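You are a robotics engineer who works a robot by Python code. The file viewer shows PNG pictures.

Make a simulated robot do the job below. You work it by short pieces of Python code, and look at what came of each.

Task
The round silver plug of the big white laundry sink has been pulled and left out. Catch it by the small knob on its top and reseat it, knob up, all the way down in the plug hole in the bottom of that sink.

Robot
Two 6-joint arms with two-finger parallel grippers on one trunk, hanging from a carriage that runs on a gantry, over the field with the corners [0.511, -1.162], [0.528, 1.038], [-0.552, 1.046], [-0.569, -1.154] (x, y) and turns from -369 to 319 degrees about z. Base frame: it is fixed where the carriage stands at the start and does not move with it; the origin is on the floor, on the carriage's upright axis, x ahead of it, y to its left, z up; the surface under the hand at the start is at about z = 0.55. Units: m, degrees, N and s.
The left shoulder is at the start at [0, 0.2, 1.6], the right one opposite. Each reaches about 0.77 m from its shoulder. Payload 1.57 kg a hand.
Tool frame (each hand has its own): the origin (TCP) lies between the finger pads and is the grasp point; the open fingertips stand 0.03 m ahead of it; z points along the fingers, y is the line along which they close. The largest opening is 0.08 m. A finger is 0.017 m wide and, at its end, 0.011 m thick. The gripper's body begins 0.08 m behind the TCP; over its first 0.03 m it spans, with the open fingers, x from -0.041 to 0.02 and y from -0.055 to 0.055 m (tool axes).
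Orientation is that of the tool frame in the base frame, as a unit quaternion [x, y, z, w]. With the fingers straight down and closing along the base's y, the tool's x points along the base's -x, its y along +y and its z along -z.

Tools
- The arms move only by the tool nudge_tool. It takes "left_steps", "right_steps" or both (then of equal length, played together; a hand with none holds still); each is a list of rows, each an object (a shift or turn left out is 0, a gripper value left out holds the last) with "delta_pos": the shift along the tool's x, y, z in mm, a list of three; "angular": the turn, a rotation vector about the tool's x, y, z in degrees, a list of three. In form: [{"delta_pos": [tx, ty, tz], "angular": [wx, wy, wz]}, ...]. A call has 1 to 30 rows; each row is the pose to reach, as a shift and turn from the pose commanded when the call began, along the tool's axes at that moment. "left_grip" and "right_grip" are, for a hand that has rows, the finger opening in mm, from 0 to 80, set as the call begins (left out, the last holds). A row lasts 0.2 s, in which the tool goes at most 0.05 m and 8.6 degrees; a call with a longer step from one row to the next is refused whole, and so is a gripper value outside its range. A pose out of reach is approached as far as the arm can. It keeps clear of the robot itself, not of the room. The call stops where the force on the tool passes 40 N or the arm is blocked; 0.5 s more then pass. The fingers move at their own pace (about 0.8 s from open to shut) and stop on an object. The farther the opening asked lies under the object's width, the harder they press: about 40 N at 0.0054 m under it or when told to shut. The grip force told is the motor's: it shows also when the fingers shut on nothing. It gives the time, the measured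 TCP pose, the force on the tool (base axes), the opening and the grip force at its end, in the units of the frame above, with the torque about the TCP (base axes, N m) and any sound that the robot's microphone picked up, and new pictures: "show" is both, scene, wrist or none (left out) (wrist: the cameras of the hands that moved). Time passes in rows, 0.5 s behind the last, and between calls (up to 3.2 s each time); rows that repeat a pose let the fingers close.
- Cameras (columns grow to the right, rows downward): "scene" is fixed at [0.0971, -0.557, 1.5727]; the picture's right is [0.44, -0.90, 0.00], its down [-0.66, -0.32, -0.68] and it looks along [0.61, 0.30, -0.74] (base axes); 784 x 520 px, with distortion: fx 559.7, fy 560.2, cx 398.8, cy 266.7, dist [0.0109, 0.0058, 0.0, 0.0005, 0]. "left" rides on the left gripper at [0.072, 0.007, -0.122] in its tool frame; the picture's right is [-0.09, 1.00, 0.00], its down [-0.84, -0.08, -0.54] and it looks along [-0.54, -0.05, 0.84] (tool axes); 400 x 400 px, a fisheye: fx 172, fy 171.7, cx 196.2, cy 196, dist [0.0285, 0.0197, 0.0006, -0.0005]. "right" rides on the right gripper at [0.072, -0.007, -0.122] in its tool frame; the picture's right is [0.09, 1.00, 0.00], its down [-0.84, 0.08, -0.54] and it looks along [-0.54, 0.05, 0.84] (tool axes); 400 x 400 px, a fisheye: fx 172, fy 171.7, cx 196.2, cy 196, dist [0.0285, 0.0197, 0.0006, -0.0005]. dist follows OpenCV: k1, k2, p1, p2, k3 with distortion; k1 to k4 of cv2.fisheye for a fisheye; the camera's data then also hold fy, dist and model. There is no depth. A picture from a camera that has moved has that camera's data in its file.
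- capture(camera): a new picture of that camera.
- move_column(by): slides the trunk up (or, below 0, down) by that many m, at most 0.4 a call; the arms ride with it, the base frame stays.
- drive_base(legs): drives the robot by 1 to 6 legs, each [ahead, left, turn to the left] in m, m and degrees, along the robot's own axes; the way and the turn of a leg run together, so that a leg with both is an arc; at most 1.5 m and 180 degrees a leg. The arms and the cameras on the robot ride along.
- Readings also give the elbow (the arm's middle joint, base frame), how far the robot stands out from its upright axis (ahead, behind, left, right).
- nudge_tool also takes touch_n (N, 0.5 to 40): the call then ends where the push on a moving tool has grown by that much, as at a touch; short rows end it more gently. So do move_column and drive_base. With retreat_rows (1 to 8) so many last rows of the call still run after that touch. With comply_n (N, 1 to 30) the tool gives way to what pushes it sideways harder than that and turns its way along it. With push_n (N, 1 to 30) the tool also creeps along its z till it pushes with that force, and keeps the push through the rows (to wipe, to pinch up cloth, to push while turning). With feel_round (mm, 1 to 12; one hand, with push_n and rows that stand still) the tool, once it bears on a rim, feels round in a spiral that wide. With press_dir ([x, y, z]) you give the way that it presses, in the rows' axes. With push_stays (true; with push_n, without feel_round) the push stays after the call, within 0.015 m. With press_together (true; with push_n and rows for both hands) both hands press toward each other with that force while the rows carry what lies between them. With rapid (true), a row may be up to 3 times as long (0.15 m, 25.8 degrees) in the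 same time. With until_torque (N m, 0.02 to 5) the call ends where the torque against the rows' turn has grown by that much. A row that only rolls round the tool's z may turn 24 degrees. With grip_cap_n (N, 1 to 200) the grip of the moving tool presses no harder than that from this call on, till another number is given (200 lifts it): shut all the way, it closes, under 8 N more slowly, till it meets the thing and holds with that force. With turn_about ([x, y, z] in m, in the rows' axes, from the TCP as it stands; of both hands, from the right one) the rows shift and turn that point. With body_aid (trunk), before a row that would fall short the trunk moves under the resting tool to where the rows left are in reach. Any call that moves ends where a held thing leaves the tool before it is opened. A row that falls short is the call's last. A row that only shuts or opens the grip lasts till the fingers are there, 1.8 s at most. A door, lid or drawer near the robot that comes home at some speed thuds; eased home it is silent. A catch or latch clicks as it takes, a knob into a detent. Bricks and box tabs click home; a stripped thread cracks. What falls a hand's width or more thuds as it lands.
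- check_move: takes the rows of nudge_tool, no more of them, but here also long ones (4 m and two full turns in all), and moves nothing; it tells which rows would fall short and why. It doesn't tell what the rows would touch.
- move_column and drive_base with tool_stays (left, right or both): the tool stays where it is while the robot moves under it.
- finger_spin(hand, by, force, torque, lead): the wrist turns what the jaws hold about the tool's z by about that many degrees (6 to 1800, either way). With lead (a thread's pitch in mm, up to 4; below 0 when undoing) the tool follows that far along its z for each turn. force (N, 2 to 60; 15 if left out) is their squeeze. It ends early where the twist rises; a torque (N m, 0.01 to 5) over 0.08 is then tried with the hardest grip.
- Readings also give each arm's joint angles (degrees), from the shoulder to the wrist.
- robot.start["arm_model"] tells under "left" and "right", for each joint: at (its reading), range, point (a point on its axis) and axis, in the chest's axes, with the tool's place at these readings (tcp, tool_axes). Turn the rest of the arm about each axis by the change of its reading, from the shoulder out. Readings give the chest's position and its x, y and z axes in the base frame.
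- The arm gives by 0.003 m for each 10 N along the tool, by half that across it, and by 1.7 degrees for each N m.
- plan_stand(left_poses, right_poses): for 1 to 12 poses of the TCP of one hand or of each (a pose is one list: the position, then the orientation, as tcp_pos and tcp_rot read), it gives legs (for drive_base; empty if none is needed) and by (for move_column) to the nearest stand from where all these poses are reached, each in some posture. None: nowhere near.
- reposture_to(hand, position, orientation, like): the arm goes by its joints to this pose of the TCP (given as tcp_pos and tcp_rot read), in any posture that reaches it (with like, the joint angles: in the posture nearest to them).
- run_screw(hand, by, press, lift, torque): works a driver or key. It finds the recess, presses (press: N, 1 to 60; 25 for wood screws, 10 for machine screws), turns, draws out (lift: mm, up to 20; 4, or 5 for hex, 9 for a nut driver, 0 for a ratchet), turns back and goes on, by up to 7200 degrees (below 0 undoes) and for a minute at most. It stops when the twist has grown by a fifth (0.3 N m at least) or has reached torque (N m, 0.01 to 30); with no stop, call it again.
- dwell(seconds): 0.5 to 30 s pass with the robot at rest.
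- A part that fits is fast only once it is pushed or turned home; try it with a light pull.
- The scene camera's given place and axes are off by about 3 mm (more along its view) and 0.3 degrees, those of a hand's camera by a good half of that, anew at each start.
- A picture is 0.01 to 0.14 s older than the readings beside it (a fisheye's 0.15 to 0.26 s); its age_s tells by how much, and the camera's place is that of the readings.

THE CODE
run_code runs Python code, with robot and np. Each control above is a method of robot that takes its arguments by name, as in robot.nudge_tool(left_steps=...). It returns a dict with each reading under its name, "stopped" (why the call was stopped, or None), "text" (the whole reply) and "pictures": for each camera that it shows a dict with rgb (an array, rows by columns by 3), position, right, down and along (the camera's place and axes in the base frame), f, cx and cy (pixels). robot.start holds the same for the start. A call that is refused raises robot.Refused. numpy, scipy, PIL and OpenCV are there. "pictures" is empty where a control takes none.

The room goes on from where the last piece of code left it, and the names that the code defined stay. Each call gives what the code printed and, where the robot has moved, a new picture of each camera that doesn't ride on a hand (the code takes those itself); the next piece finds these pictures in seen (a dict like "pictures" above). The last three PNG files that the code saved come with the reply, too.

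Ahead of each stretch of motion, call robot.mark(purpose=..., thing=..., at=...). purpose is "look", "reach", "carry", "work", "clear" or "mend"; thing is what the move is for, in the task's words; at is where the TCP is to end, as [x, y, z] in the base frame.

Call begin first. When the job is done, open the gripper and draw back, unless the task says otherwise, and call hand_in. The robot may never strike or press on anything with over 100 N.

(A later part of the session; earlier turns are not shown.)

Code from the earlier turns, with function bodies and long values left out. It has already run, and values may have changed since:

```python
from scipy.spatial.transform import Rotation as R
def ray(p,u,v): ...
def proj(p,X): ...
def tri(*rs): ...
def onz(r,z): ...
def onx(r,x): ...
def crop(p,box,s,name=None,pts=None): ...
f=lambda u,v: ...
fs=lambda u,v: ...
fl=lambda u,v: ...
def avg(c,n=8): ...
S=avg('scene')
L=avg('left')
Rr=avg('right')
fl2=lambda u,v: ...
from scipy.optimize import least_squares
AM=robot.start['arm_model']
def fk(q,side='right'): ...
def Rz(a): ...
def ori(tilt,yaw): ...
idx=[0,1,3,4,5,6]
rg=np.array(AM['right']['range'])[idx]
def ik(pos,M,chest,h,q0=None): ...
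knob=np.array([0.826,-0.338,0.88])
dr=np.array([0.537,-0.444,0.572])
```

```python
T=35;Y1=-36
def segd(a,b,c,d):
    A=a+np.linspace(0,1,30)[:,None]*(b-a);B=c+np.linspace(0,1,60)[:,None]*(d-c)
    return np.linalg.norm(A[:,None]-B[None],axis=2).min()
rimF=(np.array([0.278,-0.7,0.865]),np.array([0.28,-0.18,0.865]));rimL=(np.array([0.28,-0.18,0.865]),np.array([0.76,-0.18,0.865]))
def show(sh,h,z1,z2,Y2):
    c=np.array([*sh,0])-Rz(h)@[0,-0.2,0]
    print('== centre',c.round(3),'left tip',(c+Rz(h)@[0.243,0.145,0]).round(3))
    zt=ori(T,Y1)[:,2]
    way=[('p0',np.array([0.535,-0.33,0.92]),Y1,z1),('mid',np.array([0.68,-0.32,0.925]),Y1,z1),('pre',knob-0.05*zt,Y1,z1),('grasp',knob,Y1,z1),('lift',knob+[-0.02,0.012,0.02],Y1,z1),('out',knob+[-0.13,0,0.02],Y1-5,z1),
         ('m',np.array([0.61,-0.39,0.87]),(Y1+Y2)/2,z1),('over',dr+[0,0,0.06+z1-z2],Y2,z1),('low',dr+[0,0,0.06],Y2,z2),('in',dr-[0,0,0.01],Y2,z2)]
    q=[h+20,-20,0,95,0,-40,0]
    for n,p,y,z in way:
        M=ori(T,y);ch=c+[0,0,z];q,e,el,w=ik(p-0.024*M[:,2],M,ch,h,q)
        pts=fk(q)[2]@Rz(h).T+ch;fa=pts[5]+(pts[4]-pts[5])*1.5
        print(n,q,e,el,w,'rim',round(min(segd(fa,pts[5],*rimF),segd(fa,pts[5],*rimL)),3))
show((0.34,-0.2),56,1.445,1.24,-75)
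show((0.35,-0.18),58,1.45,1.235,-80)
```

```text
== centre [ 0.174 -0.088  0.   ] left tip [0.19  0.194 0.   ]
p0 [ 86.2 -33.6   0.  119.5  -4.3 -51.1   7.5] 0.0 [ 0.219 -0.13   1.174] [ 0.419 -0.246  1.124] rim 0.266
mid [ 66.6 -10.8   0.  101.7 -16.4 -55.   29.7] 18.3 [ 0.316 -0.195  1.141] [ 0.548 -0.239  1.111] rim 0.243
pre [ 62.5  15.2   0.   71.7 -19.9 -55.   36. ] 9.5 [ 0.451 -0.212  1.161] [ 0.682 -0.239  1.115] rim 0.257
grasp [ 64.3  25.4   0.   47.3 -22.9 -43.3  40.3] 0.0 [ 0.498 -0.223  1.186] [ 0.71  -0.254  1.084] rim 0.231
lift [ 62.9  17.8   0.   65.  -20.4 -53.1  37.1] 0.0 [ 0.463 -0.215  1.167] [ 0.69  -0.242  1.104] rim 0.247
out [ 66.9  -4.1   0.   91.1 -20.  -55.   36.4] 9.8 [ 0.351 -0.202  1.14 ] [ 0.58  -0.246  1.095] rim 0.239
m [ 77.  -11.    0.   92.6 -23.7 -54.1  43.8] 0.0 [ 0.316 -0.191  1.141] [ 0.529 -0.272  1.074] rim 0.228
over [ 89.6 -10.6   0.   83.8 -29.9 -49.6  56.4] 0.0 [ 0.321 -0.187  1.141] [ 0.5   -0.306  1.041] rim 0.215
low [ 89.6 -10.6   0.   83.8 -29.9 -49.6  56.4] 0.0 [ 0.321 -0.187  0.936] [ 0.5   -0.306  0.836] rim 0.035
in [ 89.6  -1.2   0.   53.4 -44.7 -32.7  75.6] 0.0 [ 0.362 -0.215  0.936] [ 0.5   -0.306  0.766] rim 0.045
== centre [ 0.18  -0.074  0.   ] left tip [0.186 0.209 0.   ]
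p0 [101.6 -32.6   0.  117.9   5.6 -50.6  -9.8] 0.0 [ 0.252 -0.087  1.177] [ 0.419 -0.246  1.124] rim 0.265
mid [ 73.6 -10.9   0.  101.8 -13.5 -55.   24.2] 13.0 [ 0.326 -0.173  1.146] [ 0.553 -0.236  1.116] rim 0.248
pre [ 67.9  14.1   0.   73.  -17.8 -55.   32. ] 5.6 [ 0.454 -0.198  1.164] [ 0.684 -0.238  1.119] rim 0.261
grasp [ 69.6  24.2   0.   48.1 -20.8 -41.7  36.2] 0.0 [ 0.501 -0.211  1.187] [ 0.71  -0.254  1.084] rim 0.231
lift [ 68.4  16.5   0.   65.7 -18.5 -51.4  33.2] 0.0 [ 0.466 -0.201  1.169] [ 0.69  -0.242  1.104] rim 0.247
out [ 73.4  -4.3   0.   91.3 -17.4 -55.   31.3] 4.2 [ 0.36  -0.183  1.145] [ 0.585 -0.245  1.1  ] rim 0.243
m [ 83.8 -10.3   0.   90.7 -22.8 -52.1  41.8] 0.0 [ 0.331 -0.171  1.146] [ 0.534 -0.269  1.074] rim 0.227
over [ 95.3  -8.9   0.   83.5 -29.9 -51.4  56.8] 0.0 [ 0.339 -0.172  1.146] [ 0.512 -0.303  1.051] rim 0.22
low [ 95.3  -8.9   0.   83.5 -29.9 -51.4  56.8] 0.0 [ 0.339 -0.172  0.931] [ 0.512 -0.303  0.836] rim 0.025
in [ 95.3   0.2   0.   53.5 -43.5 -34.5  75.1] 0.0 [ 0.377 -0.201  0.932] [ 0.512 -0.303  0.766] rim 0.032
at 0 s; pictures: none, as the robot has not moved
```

```python
T=40;Y1=-26
show((0.34,-0.29),56,1.44,1.255,-65)
show((0.35,-0.30),58,1.445,1.26,-65)
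show((0.35,-0.31),58,1.445,1.26,-75)
T=38;Y1=-28
show((0.36,-0.30),60,1.455,1.26,-70)
```

```text
== centre [ 0.174 -0.178  0.   ] left tip [0.19  0.104 0.   ]
p0 [ 32.9 -40.2   0.  119.4 -35.  -55.   62.9] 6.0 [ 0.183 -0.357  1.187] [ 0.39  -0.268  1.11 ] rim 0.261
mid [ 46.5 -15.    0.  104.8 -25.8 -55.   42.9] 13.0 [ 0.294 -0.297  1.139] [ 0.526 -0.259  1.105] rim 0.241
pre [ 49.6   8.8   0.   79.6 -24.7 -55.   40.4] 3.0 [ 0.419 -0.281  1.146] [ 0.651 -0.255  1.106] rim 0.252
grasp [ 52.3  17.7   0.   58.  -27.8 -43.   44.6] 0.0 [ 0.463 -0.282  1.161] [ 0.682 -0.268  1.071] rim 0.224
lift [ 50.   11.7   0.   71.9 -25.9 -51.2  42.5] 0.0 [ 0.433 -0.28   1.15 ] [ 0.662 -0.256  1.091] rim 0.238
out [ 48.   -9.2   0.   95.2 -29.  -55.   48.8] 6.0 [ 0.324 -0.292  1.136] [ 0.554 -0.26   1.086] rim 0.235
m [ 51.5 -18.7   0.   96.5 -36.6 -55.   65.2] 1.9 [ 0.274 -0.295  1.142] [ 0.496 -0.278  1.06 ] rim 0.218
over [ 60.1 -18.7   0.   82.3 -45.8 -51.6  86.5] 0.0 [ 0.274 -0.285  1.142] [ 0.469 -0.299  1.008] rim 0.186
low [ 60.1 -18.7   0.   82.3 -45.8 -51.6  86.5] 0.0 [ 0.274 -0.285  0.957] [ 0.469 -0.299  0.823] rim 0.047
in [ 60.1  -6.7   0.   48.5 -63.6 -38.8 111.6] 0.0 [ 0.338 -0.29   0.95 ] [ 0.469 -0.299  0.753] rim 0.067
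== centre [ 0.18  -0.194  0.   ] left tip [0.186 0.089 0.   ]
p0 [ 30.1 -41.3   0.  118.5 -36.2 -55.   68.2] 12.7 [ 0.195 -0.382  1.195] [ 0.391 -0.278  1.11 ] rim 0.264
mid [ 45.4 -16.4   0.  104.8 -27.8 -55.   46.9] 13.6 [ 0.297 -0.311  1.145] [ 0.526 -0.26   1.105] rim 0.247
pre [ 49.6   7.2   0.   80.4 -26.1 -55.   43. ] 3.5 [ 0.42  -0.289  1.149] [ 0.651 -0.255  1.106] rim 0.252
grasp [ 52.5  15.9   0.   59.4 -29.1 -43.6  47.1] 0.0 [ 0.464 -0.289  1.163] [ 0.682 -0.268  1.071] rim 0.224
lift [ 50.   10.2   0.   72.8 -27.3 -51.5  45.2] 0.0 [ 0.435 -0.288  1.153] [ 0.662 -0.256  1.091] rim 0.238
out [ 47.1 -10.6   0.   95.2 -30.8 -55.   52.6] 6.7 [ 0.327 -0.304  1.141] [ 0.554 -0.261  1.085] rim 0.235
m [ 50.1 -20.2   0.   96.  -38.3 -55.   69.8] 3.9 [ 0.277 -0.31   1.149] [ 0.495 -0.28   1.059] rim 0.218
over [ 57.6 -19.8   0.   81.5 -46.9 -53.2  91.7] 0.0 [ 0.278 -0.3    1.149] [ 0.469 -0.299  1.008] rim 0.186
low [ 57.6 -19.8   0.   81.5 -46.9 -53.2  91.7] 0.0 [ 0.278 -0.3    0.964] [ 0.469 -0.299  0.823] rim 0.053
in [ 57.6  -7.1   0.   46.7 -64.2 -40.5 116.7] 0.0 [ 0.345 -0.3    0.955] [ 0.469 -0.299  0.753] rim 0.075
== centre [ 0.18  -0.204  0.   ] left tip [0.186 0.079 0.   ]
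p0 [ 28.4 -41.1   0.  118.3 -35.7 -55.   69.2] 18.5 [ 0.198 -0.396  1.195] [ 0.391 -0.286  1.11 ] rim 0.265
mid [ 43.1 -16.3   0.  104.2 -29.  -55.   49.5] 16.4 [ 0.298 -0.323  1.145] [ 0.524 -0.263  1.103] rim 0.247
pre [ 47.9   7.4   0.   79.8 -27.2 -55.   45.1] 5.2 [ 0.421 -0.297  1.149] [ 0.65  -0.256  1.104] rim 0.251
grasp [ 50.8  16.2   0.   59.  -30.3 -44.2  49.3] 0.0 [ 0.465 -0.295  1.163] [ 0.682 -0.268  1.071] rim 0.224
lift [ 48.2  10.5   0.   72.4 -28.4 -52.2  47.2] 0.0 [ 0.436 -0.295  1.153] [ 0.662 -0.256  1.091] rim 0.238
out [ 45.  -10.6   0.   94.7 -31.9 -55.   55.1] 9.5 [ 0.327 -0.315  1.141] [ 0.552 -0.263  1.083] rim 0.234
m [ 48.1 -19.7   0.   94.2 -39.8 -55.   76.6] 18.0 [ 0.28  -0.322  1.149] [ 0.495 -0.285  1.054] rim 0.216
over [ 57.4 -17.8   0.   79.2 -45.4 -55.   98.9] 19.9 [ 0.289 -0.31   1.146] [ 0.479 -0.308  1.004] rim 0.19
low [ 57.4 -17.8   0.   79.2 -45.4 -55.   98.9] 19.9 [ 0.289 -0.31   0.961] [ 0.479 -0.308  0.819] rim 0.056
in [ 50.1  -1.6   0.   40.7 -56.5 -49.9 125. ] 0.0 [ 0.374 -0.306  0.956] [ 0.496 -0.289  0.753] rim 0.098
== centre [ 0.187 -0.2    0.   ] left tip [0.183 0.083 0.   ]
p0 [ 33.  -41.4   0.  117.3 -34.3 -55.   68.8] 15.1 [ 0.203 -0.38   1.206] [ 0.399 -0.28   1.116] rim 0.27
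mid [ 47.3 -16.9   0.  103.6 -27.5 -55.   49. ] 16.7 [ 0.305 -0.312  1.155] [ 0.532 -0.261  1.108] rim 0.257
pre [ 51.5   7.1   0.   78.9 -26.2 -55.   45.3] 7.3 [ 0.429 -0.289  1.158] [ 0.659 -0.255  1.109] rim 0.255
grasp [ 54.2  16.1   0.   58.  -29.1 -44.9  49.3] 0.0 [ 0.475 -0.288  1.173] [ 0.691 -0.266  1.076] rim 0.229
lift [ 51.6  10.2   0.   71.7 -27.2 -52.9  47.3] 0.0 [ 0.445 -0.287  1.163] [ 0.671 -0.254  1.096] rim 0.243
out [ 49.2 -11.    0.   93.9 -30.3 -55.   54.5] 9.6 [ 0.335 -0.304  1.151] [ 0.56  -0.262  1.089] rim 0.238
m [ 52.9 -20.1   0.   94.3 -37.2 -55.   72.1] 8.1 [ 0.287 -0.309  1.159] [ 0.503 -0.282  1.063] rim 0.223
over [ 61.8 -20.1   0.   83.1 -43.5 -55.   91.2] 3.8 [ 0.287 -0.298  1.159] [ 0.481 -0.304  1.022] rim 0.2
low [ 61.8 -20.1   0.   83.1 -43.5 -55.   91.2] 3.8 [ 0.287 -0.298  0.964] [ 0.481 -0.304  0.827] rim 0.058
in [ 60.1  -7.7   0.   49.7 -57.4 -43.4 113.7] 0.0 [ 0.352 -0.3    0.955] [ 0.485 -0.3    0.758] rim 0.081
at 0 s; pictures: none, as the robot has not moved
```

```python
from scipy.spatial.transform import Slerp
T=40;Y1=-26
show((0.342,-0.295),57,1.47,1.275,-68)
cur=robot.start
def pose(r=None):
    r=r or cur
    return np.array(r['right_tcp_pos']),R.from_quat(r['right_tcp_rot']).as_matrix()
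def rows_of(ps):
    p0,M0=pose()
    return [{'delta_pos':(M0.T@(p-p0)*1000).round(2).tolist(),'angular':R.from_matrix(M0.T@M).as_rotvec(degrees=True).round(3).tolist()} for p,M in ps]
def line(p1,M1,n,off=np.zeros(3),ease=True):
    p0,M0=pose();sl=Slerp([0,1],R.from_matrix([M0,M1]));out=[]
    for i in range(1,n+1):
        s=i/n
        if ease:s=0.5*s+0.5*(3*s*s-2*s**3)
        M=sl(s).as_matrix();out.append(((1-s)*(p0+M0@off)+s*(p1+M1@off)-M@off,M))
    return out
def rep(r):
    global cur;cur=r
    for k in r:
        if k not in('pictures','text','chest axes') and (not k.startswith('left') or k=='left_tcp_pos'):print(k,r[k])
M1=ori(T,Y1);w0=np.array([0.41,-0.29,1.268]);p1=w0+0.225*M1[:,2];print(p1)
rows1=rows_of(line(p1,M1,9,np.array([0,0,-0.225])))
print(robot.check_move(right_steps=rows1)['text'])
H=57;d=np.array([0.342,-0.295,0])-Rz(H)@[0,-0.2,0];v=Rz(-H/2)@d/np.sinc(H/360);print(d,v)
q=[15,40,0,20,0,-30,0]
for s in np.linspace(0,1,9):
    c=Rz(s*H/2)@v*s*np.sinc(s*H/360)+[0,0,1.6]
    q,e,el,w=ik(p1,M1,c,s*H,q);print(q,e,el)
```

```text
== centre [ 0.174 -0.186  0.   ] left tip [0.185 0.097 0.   ]
p0 [ 26.9 -37.6   0.  111.1 -39.6 -55.   73.8] 4.4 [ 0.205 -0.374  1.21 ] [ 0.391 -0.266  1.111] rim 0.26
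mid [ 44.4 -12.7   0.   97.8 -29.1 -55.   48.9] 2.3 [ 0.309 -0.302  1.167] [ 0.534 -0.252  1.114] rim 0.259
pre [ 49.5  10.3   0.   70.9 -27.7 -49.7  45.6] 0.0 [ 0.428 -0.283  1.178] [ 0.653 -0.254  1.109] rim 0.255
grasp [ 52.5  21.6   0.   43.3 -35.4 -34.3  54.7] 0.0 [ 0.484 -0.284  1.201] [ 0.682 -0.268  1.071] rim 0.224
lift [ 50.1  13.7   0.   61.4 -30.2 -44.1  49. ] 0.0 [ 0.445 -0.282  1.184] [ 0.662 -0.256  1.091] rim 0.238
out [ 46.8  -7.2   0.   87.  -32.4 -52.3  55. ] 0.0 [ 0.337 -0.296  1.165] [ 0.559 -0.256  1.091] rim 0.238
m [ 49.2 -15.8   0.   86.7 -41.1 -53.   75. ] 0.0 [ 0.292 -0.302  1.169] [ 0.501 -0.273  1.061] rim 0.217
over [ 57.4 -15.3   0.   73.8 -48.5 -52.5  96.3] 0.0 [ 0.294 -0.294  1.169] [ 0.477 -0.296  1.018] rim 0.192
low [ 57.4 -15.3   0.   73.8 -48.5 -52.5  96.3] 0.0 [ 0.294 -0.294  0.974] [ 0.477 -0.296  0.823] rim 0.067
in [ 57.4   3.2   0.   26.  -75.  -38.  132.9] 0.0 [ 0.392 -0.295  0.974] [ 0.477 -0.296  0.753] rim 0.115
[ 0.53999008 -0.3534004   1.09564   ]
right hand would fall short: row 3, 4, 6, 7, 8, 9 (row 3: joint 3 at its end (1 is at the shoulder); short by 0.011 m and 3.0 degrees; another posture of the arm reaches the last pose; with body_aid the robot looks for a place from which the rows are in reach)
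[ 0.17426589 -0.18607219  0.        ] [ 0.06709466 -0.25714974  0.        ]
[ 12.4  37.3   0.   32.9 -16.5 -32.1  24.5] 0.0 [ 0.205 -0.245  1.379]
[ 16.3  23.7   0.   57.8 -15.6 -43.8  24.4] 0.0 [ 0.185 -0.254  1.336]
[ 20.2  13.9   0.   73.1 -16.7 -49.9  26.6] 0.0 [ 0.178 -0.266  1.314]
[ 24.2   5.1   0.   85.  -18.3 -53.8  29.1] 0.0 [ 0.175 -0.278  1.301]
[ 28.6  -3.7   0.   94.6 -20.  -55.   32. ] 2.2 [ 0.173 -0.291  1.296]
[ 33.2 -12.3   0.  102.6 -21.6 -55.   35. ] 3.4 [ 0.172 -0.302  1.297]
[ 38.1 -20.6   0.  109.5 -23.4 -55.   38.3] 1.6 [ 0.175 -0.31   1.305]
[ 43.7 -29.    0.  114.7 -25.3 -53.2  41.5] 0.0 [ 0.179 -0.315  1.319]
[ 53.1 -37.5   0.  118.1 -25.8 -47.6  41.8] 0.0 [ 0.184 -0.306  1.339]
at 0 s; pictures: scene
```

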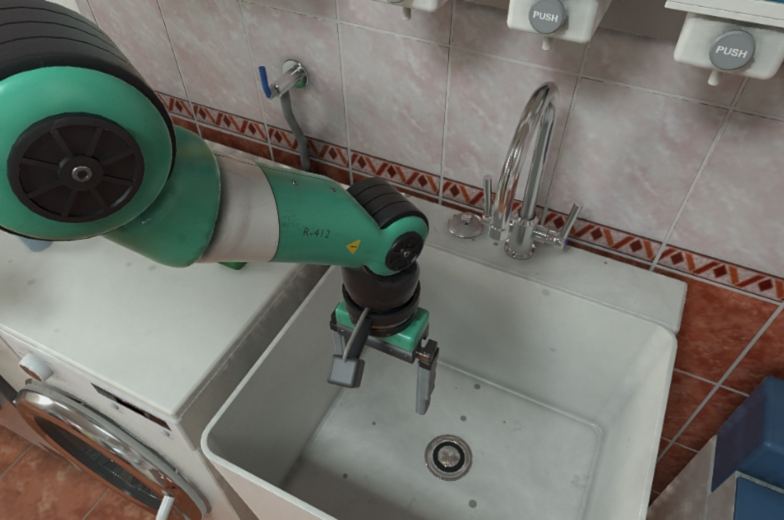

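```python
M1=ori(41,-17);w0=np.array([0.408,-0.30,1.262]);p1=w0+0.225*M1[:,2];print(p1)
q=[15,40,0,30,0,-30,0];qs=[]
for s in np.linspace(0,1,9):
    c=Rz(s*H/2)@v*s*np.sinc(s*H/360)+[0,0,1.6]
    q,e,el,w=ik(p1,M1,c,s*H,q);print(q,e,el);qs.append((q,e))
assert max(e for q,e in qs)<0.5
robot.mark(purpose='reach',thing='knob of the silver plug',at=[0.812,-0.331,0.898])
r=robot.reposture_to(hand='right',position=p1.tolist(),orientation=R.from_matrix(M1).as_quat().tolist(),like=qs[0][0].tolist())
rep(r)
R1=avg('right');crop(R1,(0,0,400,400),3,'r.png')
```

```text
[ 0.54916328 -0.34315795  1.09219034]
[ 13.8  39.6   0.   26.5  -4.9 -25.2   6.8] 0.0 [ 0.212 -0.252  1.388]
[ 17.8  24.1   0.   55.6  -6.6 -39.    9.9] 0.0 [ 0.187 -0.258  1.337]
[ 21.9  14.    0.   71.4  -8.6 -45.1  13.2] 0.0 [ 0.178 -0.269  1.314]
[ 26.2   5.    0.   83.6 -10.6 -48.7  16.3] 0.0 [ 0.175 -0.28   1.301]
[ 30.7  -3.6   0.   93.6 -12.5 -50.6  19.3] 0.0 [ 0.173 -0.291  1.296]
[ 35.6 -12.1   0.  101.8 -14.4 -50.8  22.2] 0.0 [ 0.173 -0.3    1.297]
[ 41.3 -20.6   0.  108.4 -15.9 -49.3  24.7] 0.0 [ 0.174 -0.306  1.305]
[ 48.7 -29.2   0.  113.3 -16.6 -45.8  25.6] 0.0 [ 0.178 -0.305  1.319]
[ 61.6 -37.5   0.  116.6 -12.8 -39.5  19.4] 0.0 [ 0.184 -0.282  1.339]
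stopped None
time 1.4
left_tcp_pos [0.2288, 0.1987, 1.0437]
right_tcp_pos [0.5487, -0.3439, 1.0912]
right_tcp_rot [0.138, 0.927, -0.053, 0.346]
right_force [0.4, 0.1, 0.3]
right_ft_torque [0.03, 0.03, 0.02]
right_gripper_width 0.0802
right_gripper_force 0.1
right_joint angles [13.7, 39.2, 0.0, 27.5, -5.3, -25.9, 7.1]
right_elbow [0.2119, -0.253, 1.384]
trunk travel left (down, up) [-0.599, 0.037]
robot x, y, heading [-0.0001, -0.001, -0.0]
stands out [0.588, 0.157, 0.263, 0.4]
chest position [0.0004, 0.0002, 1.5997]
at 1 s; pictures: scene, r.png
```

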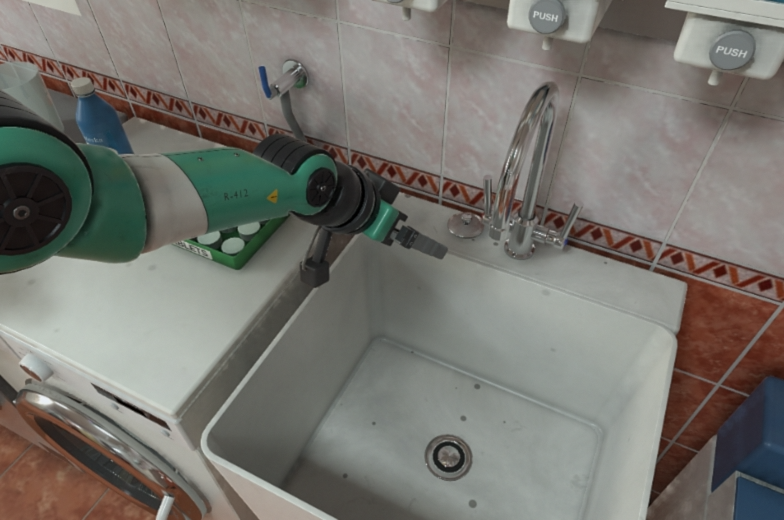

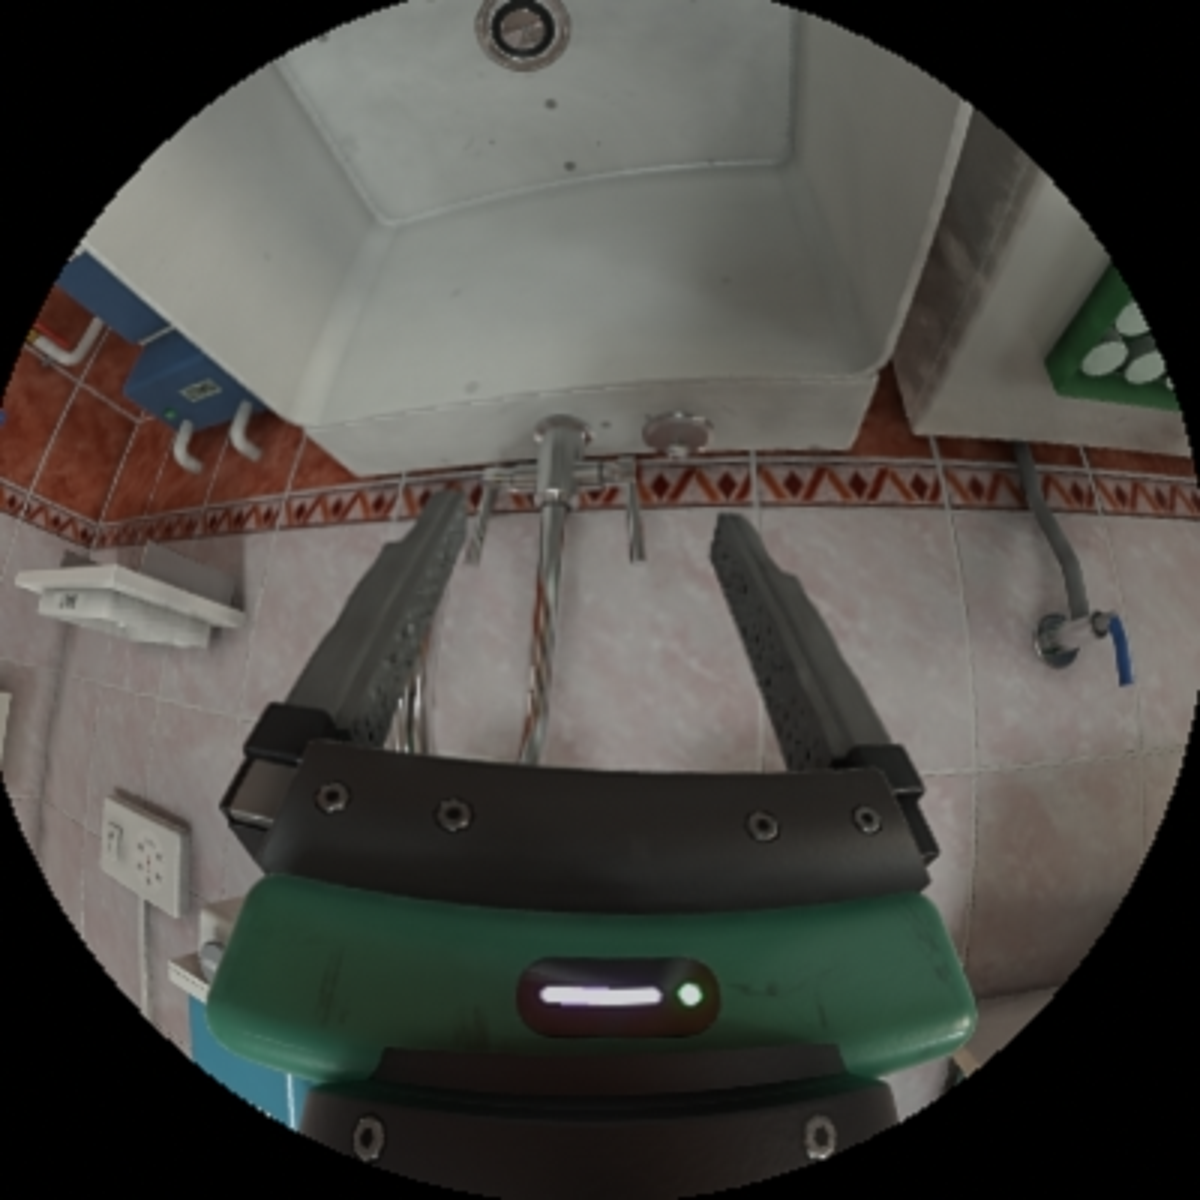

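```python
r=robot.drive_base(legs=[[float(v[0]),float(v[1]),H]],tool_stays='right')
rep(r)
R2=avg('right');crop(R2,(170,120,260,200),12,'r.png')
L2=avg('left',3);crop(L2,(0,0,400,400),2,'l.png')
```

```text
stopped None
time 9.8
left_tcp_pos [0.1302, 0.1141, 1.0418]
right_tcp_pos [0.5492, -0.3434, 1.0916]
right_tcp_rot [0.138, 0.927, -0.051, 0.346]
right_force [0.2, 0.0, 0.1]
right_ft_torque [0.03, 0.02, 0.02]
right_gripper_width 0.0802
right_gripper_force 0.0
right_joint angles [61.8, -37.5, 0.0, 116.8, -12.5, -39.6, 19.1]
right_elbow [0.1838, -0.2809, 1.3387]
trunk travel left (down, up) [-0.599, 0.037]
robot x, y, heading [0.1752, -0.189, 57.1]
stands out [0.295, 0.157, 0.263, 0.439]
chest position [0.1745, -0.1859, 1.5993]
at 10 s; pictures: scene, r.png, l.png
```

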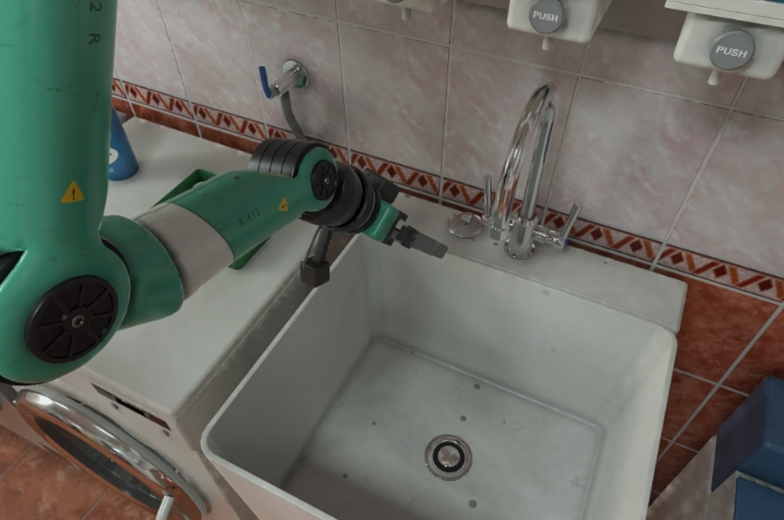

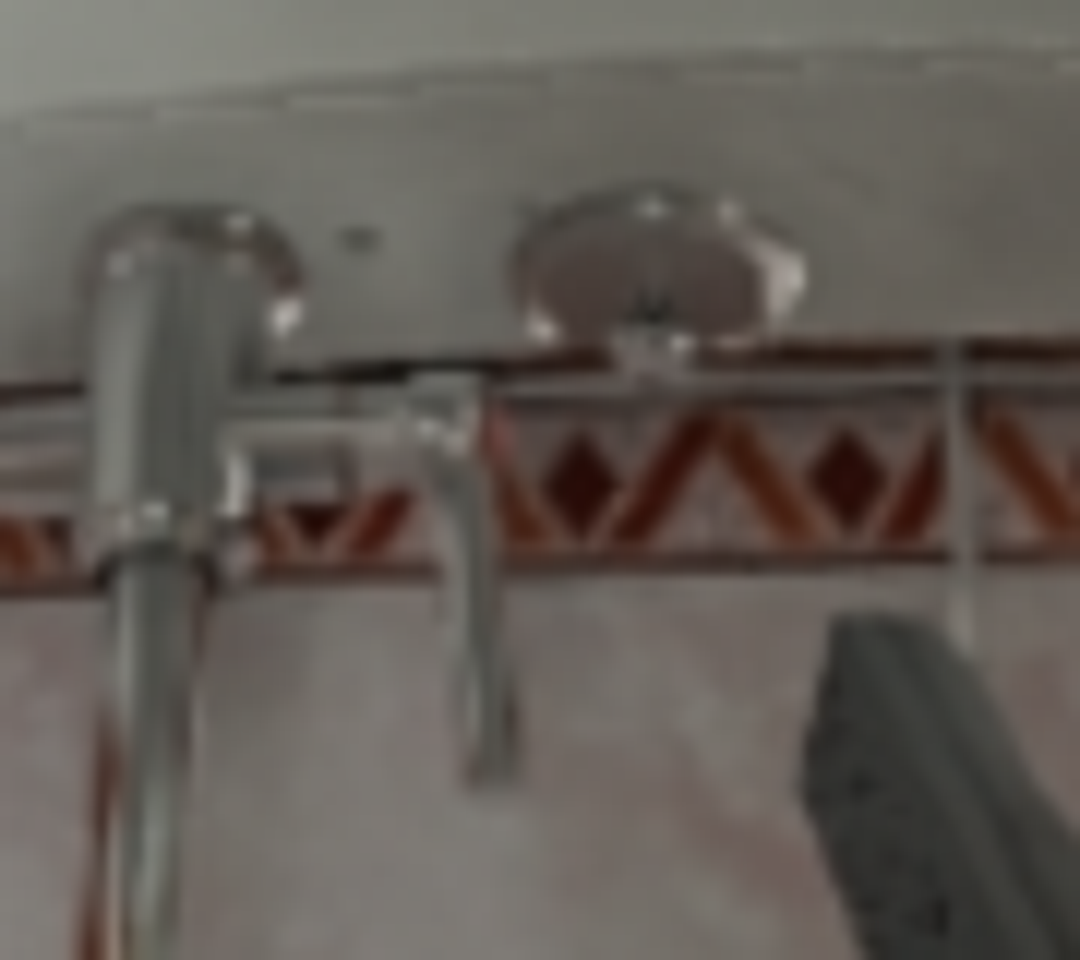

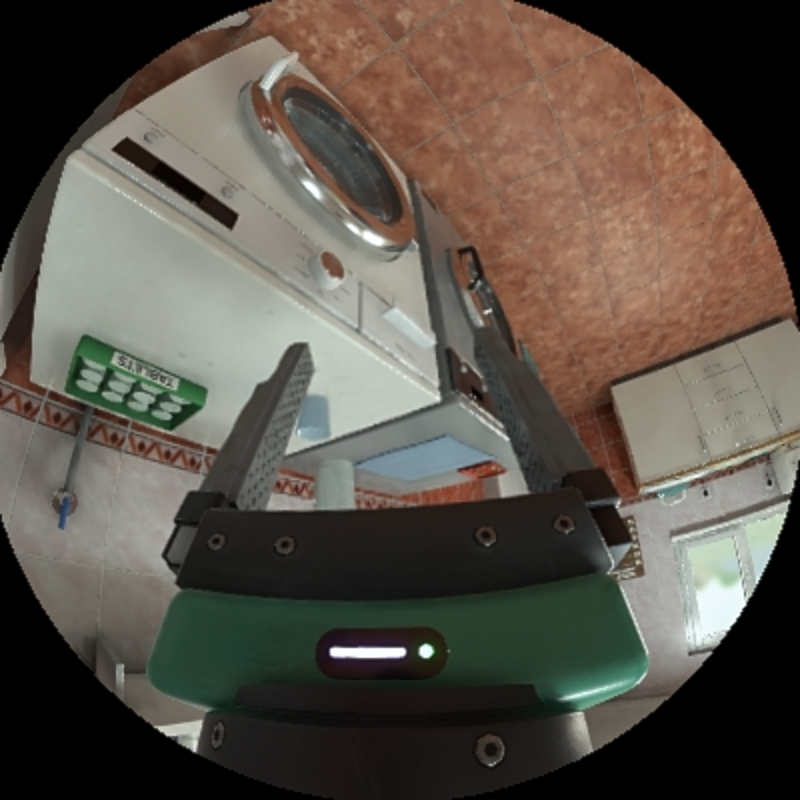

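```python
r=robot.move_column(by=-0.125);rep(r)
R3=avg('right')
print(proj(R3,knob))
u,w=proj(R3,knob)[0].astype(int);box3=(u-30,w-20,u+20,w+20);print(box3)
crop(R3,box3,20,'r.png')
g=lambda box,s:(lambda u,v:(box[0]+u/s-.5,box[1]+v/s-.5))
g2=g((170,120),12);gs=g((440,200),18)
print('knob',tri(ray(S,*gs(482,318)),ray(R2,*g2(657,355)),ray(L,*fl(678,212))))
print('stem base',tri(ray(S,*gs(474,430)),ray(R2,*g2(655,310))))
print('disc',tri(ray(S,*gs(460,460)),ray(R2,*g2(660,275)),ray(L,*fl(690,178))))
print('lever top',tri(ray(S,*fs(350,708)),ray(R2,*g2(493,778)),ray(L,*fl(578,425))))
print('spot',tri(ray(S,*fs(384,976)),ray(R2,*g2(357,239))))
print('drain',tri(ray(S,*g((420,428),16)(460,475)),ray(Rr,*g((160,138),20)(430,418)),ray(R1,*g((0,0),3)(523,28))))
```

```text
stopped None
time 11.9
left_tcp_pos [0.1293, 0.114, 0.9186]
right_tcp_pos [0.5495, -0.3425, 0.9683]
right_tcp_rot [0.138, 0.927, -0.051, 0.346]
right_force [-0.6, 0.5, -0.3]
right_ft_torque [-0.01, 0.02, 0.01]
right_gripper_width 0.0802
right_gripper_force 0.0
right_joint angles [61.8, -37.5, 0.0, 116.9, -12.5, -39.7, 19.1]
right_elbow [0.1839, -0.2796, 1.2129]
trunk travel left (down, up) [-0.474, 0.162]
robot x, y, heading [0.1752, -0.189, 57.1]
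stands out [0.295, 0.158, 0.263, 0.439]
chest position [0.1734, -0.186, 1.4742]
[[224.68554747 191.97872107]]
(np.int64(194), np.int64(171), np.int64(244), np.int64(211))
knob (array([ 0.8244, -0.3388,  0.8832]), [0.0033, 0.0009, 0.0028])
stem base (array([ 0.8274, -0.3385,  0.8687]), [0.0007, 0.0007])
disc (array([ 0.8258, -0.3375,  0.8623]), [0.003, 0.0026, 0.0008])
lever top (array([ 0.8094, -0.3704,  0.9951]), [0.005, 0.0042, 0.0018])
spot (array([ 0.8069, -0.4041,  0.8604]), [0.0031, 0.0031])
drain (array([ 0.5434, -0.4429,  0.543 ]), [0.0022, 0.0026, 0.0004])
at 12 s; pictures: scene, r.png
```

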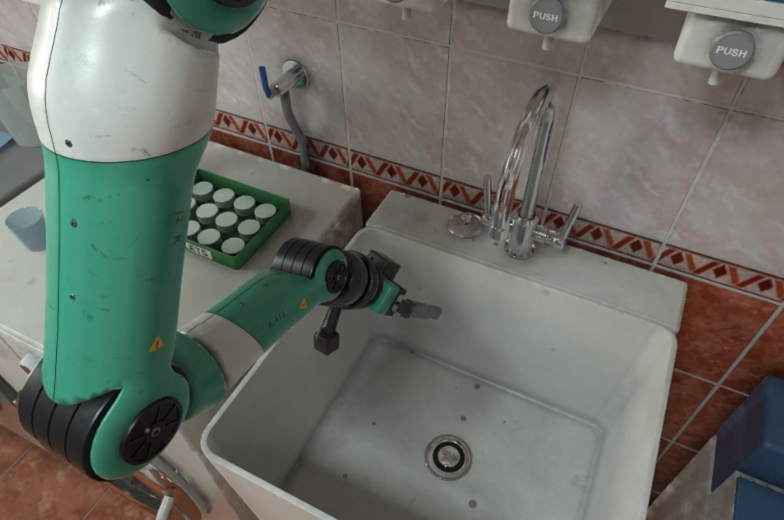

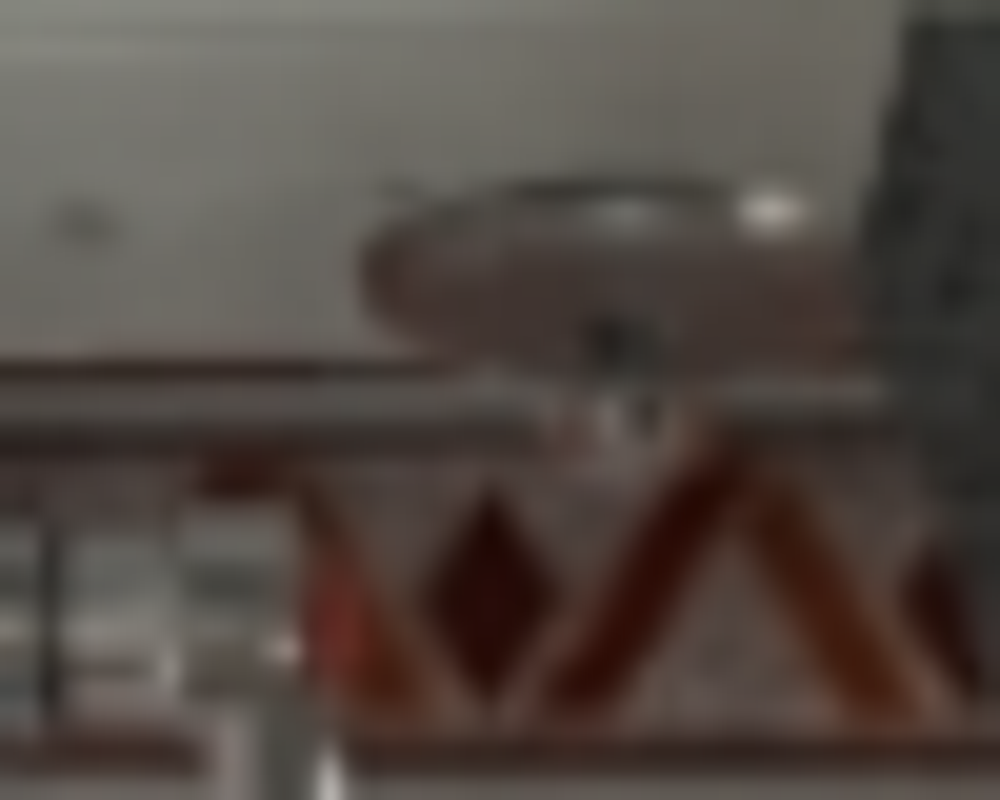

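```python
knob=np.array([0.825,-0.339,0.882])
MG=ori(40,-27);pre=knob-(0.024+0.04)*MG[:,2]
rows=rows_of(line(pre,MG,10))
c=robot.check_move(right_steps=rows+rows_of([(knob-0.022*MG[:,2],MG)]))['text'];print(c)
if 'short' not in c:
    r=robot.nudge_tool(right_steps=rows,right_grip=38);rep(r)
    R4=avg('right');S4=avg('scene')
    crop(R4,(0,0,400,400),2,'l.png');box4=(140,100,260,220);crop(R4,box4,9,'r.png');crop(S4,(380,140,530,270),7,'s.png')
    print(pre,proj(R4,knob))
```

```text
every row is in reach
stopped None
time 14.5
left_tcp_pos [0.1292, 0.114, 0.9184]
right_tcp_pos [0.7897, -0.3194, 0.9299]
right_tcp_rot [0.218, 0.914, -0.08, 0.334]
right_force [-0.4, 0.0, -0.4]
right_ft_torque [0.01, 0.01, -0.02]
right_gripper_width 0.0374
right_gripper_force 0.0
right_joint angles [50.0, 12.3, 0.0, 65.2, -29.9, -46.7, 48.8]
right_elbow [0.4412, -0.2817, 1.1869]
right joints allow a turn about the tool's z of [120.0, -220.0]
trunk travel left (down, up) [-0.474, 0.162]
robot x, y, heading [0.1751, -0.189, 57.1]
stands out [0.295, 0.157, 0.263, 0.617]
chest position [0.1733, -0.186, 1.4743]
[ 0.78834541 -0.32032355  0.93102684] [[196.13379614 161.21570238]]
at 14 s; pictures: scene, l.png, r.png, s.png
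```

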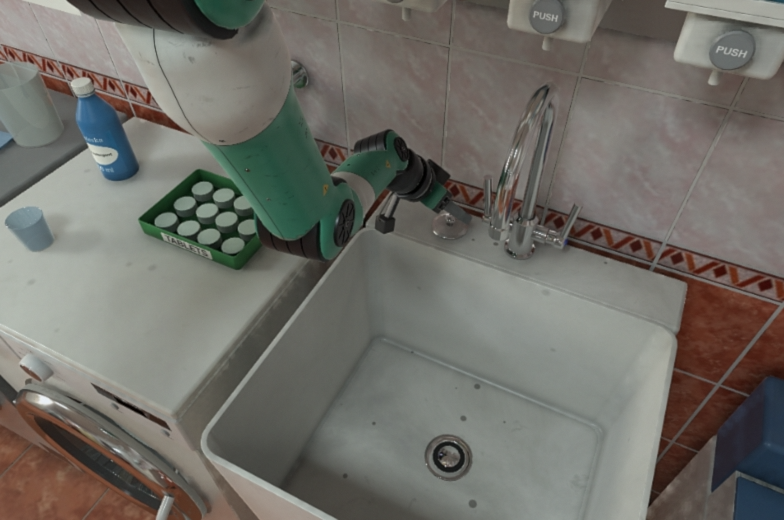

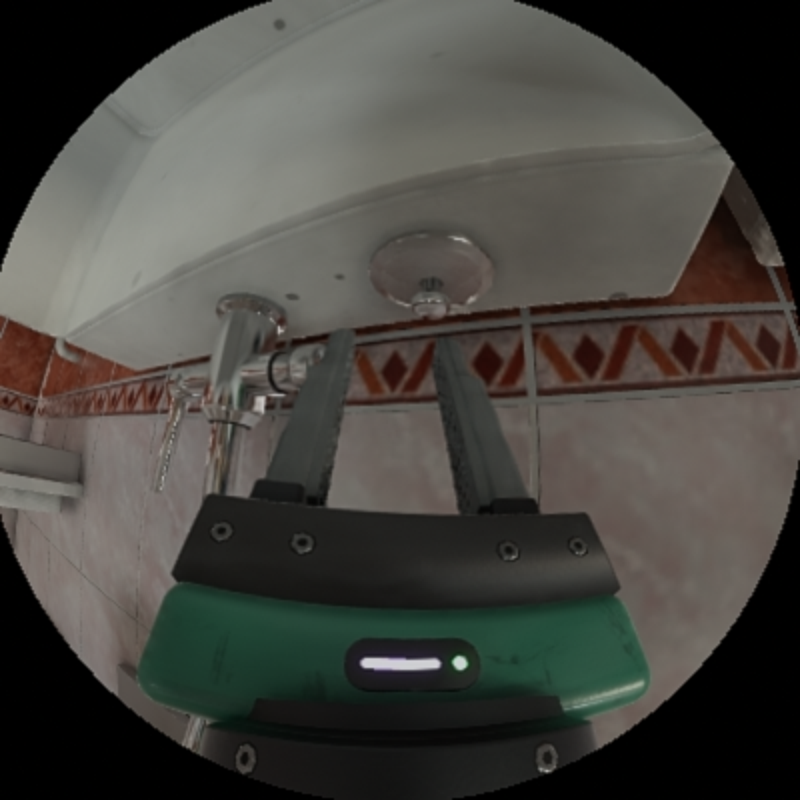

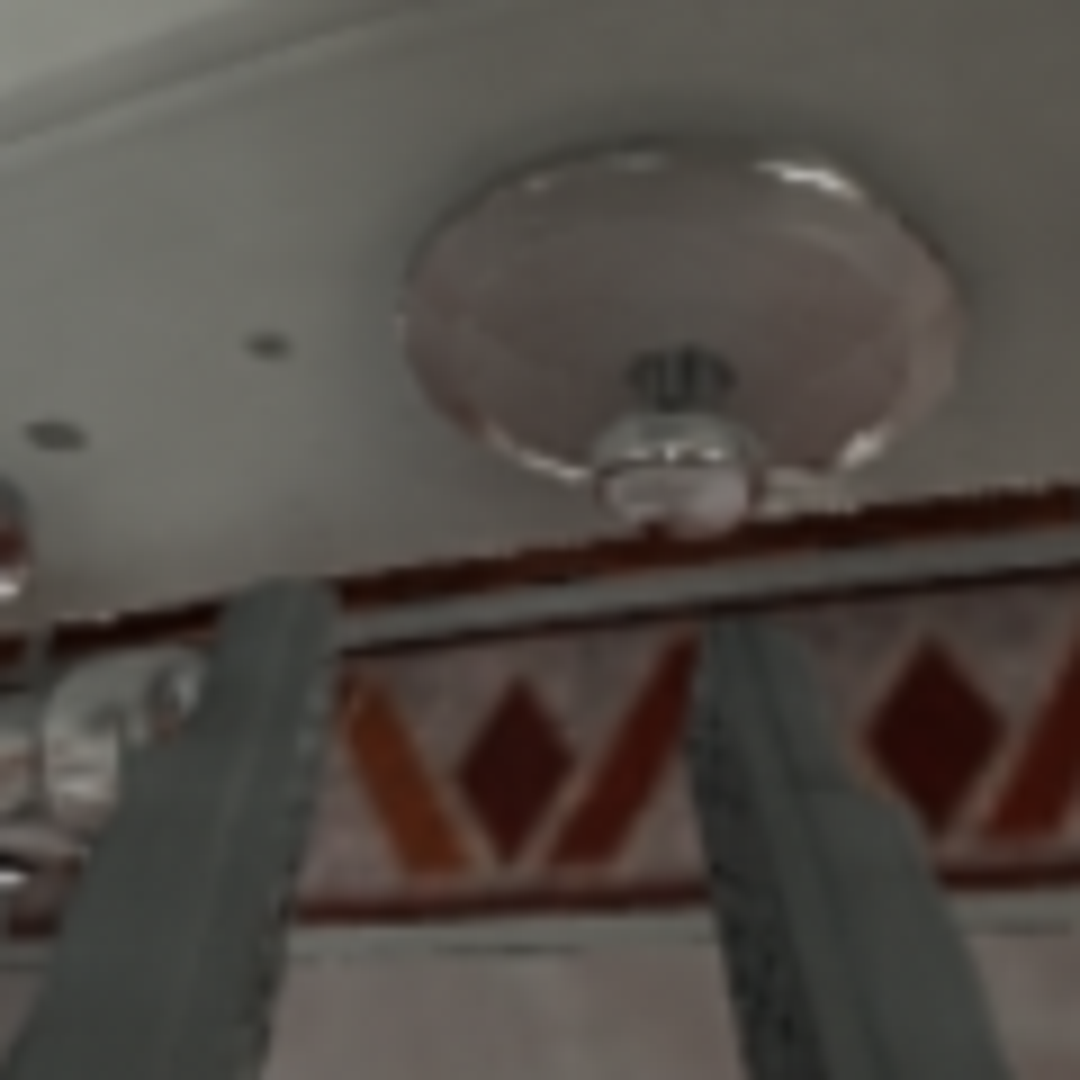

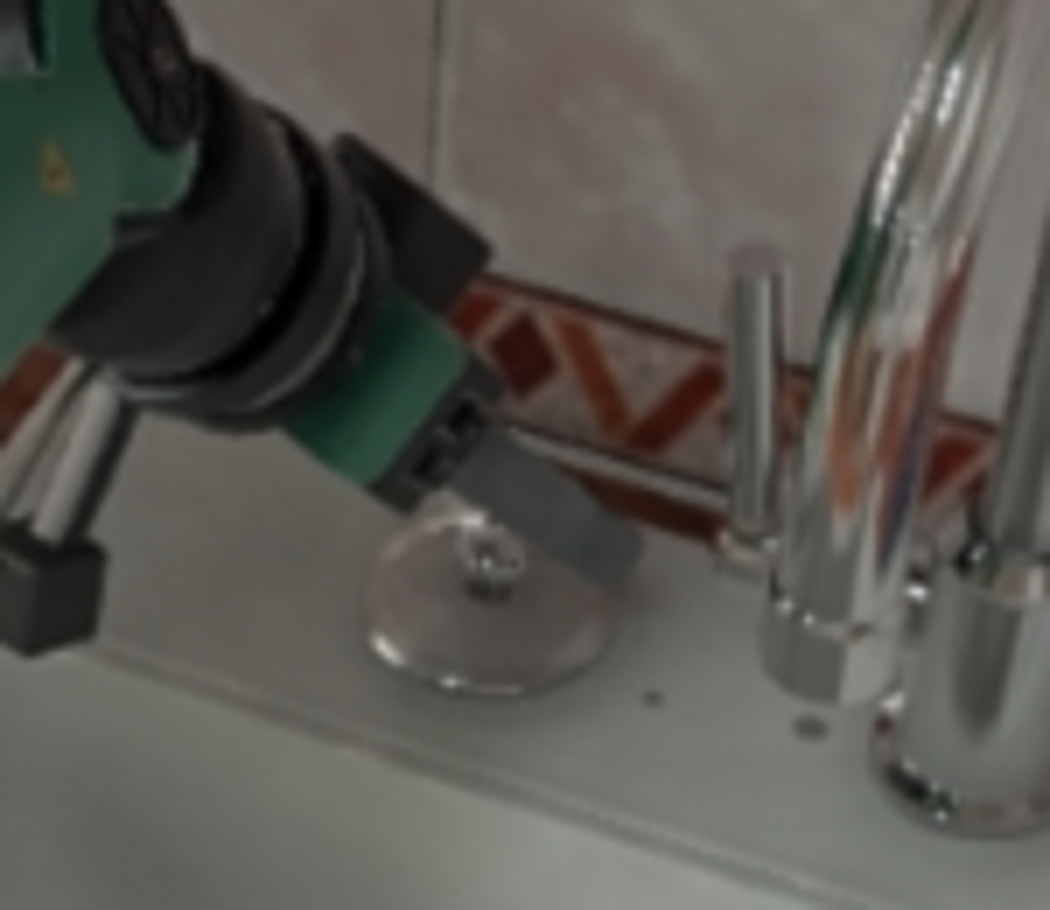

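```python
g4=g(box4,9);gs4=g((380,140),7)
print('knob',tri(ray(S4,*gs4(492,553)),ray(R4,*g4(676,472))))
print('stem base',tri(ray(S4,*gs4(488,590)),ray(R4,*g4(682,378))))
print('spot1',tri(ray(S4,*gs4(811,727)),ray(R4,*g4(56,436))),tri(ray(R2,*g2(357,239)),ray(R4,*g4(56,436)),ray(R3,*g(box3,20)(85,222))))
print('spot2',tri(ray(S4,*gs4(654,698)),ray(R4,*g4(268,346))))
p,M=pose()
tips=np.array([p+M@[x,y,0.03] for x in(-0.0085,0.0085) for y in (-0.0187,0.0187)])
print((proj(R4,tips)+.5-box4[:2])*9,(proj(S4,tips)+.5-[380,140])*7)
R4b=avg('right',16);S4b=avg('scene',16)
def enh(p,lo=20,hi=160):
    q=dict(p);q['rgb']=np.clip((p['rgb'].astype(float)-lo)*255/(hi-lo),0,255).astype(np.uint8);return q
crop(enh(R4b),(178,108,254,168),16,'r.png');crop(enh(S4b),(426,204,474,246),22,'s.png')
```

```text
knob (array([ 0.8111, -0.3122,  0.8834]), [0.0008, 0.0008])
stem base (array([ 0.8114, -0.3118,  0.8701]), [0.0007, 0.0007])
spot1 (array([ 0.8079, -0.4027,  0.8616]), [0.0014, 0.0014]) (array([ 0.8085, -0.405 ,  0.8575]), [0.0018, 0.0013, 0.0011])
spot2 (array([ 0.8006, -0.3628,  0.8615]), [0.0012, 0.0012])
[[347.32366851 722.17107519]
 [682.69918568 749.41254207]
 [353.99230645 580.17424378]
 [705.51019249 610.28672047]] [[621.62669616 529.56990028]
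 [523.02529403 450.65879808]
 [578.88353136 583.40295245]
 [481.42298714 503.62960379]]
at 14 s; pictures: r.png, s.png
```

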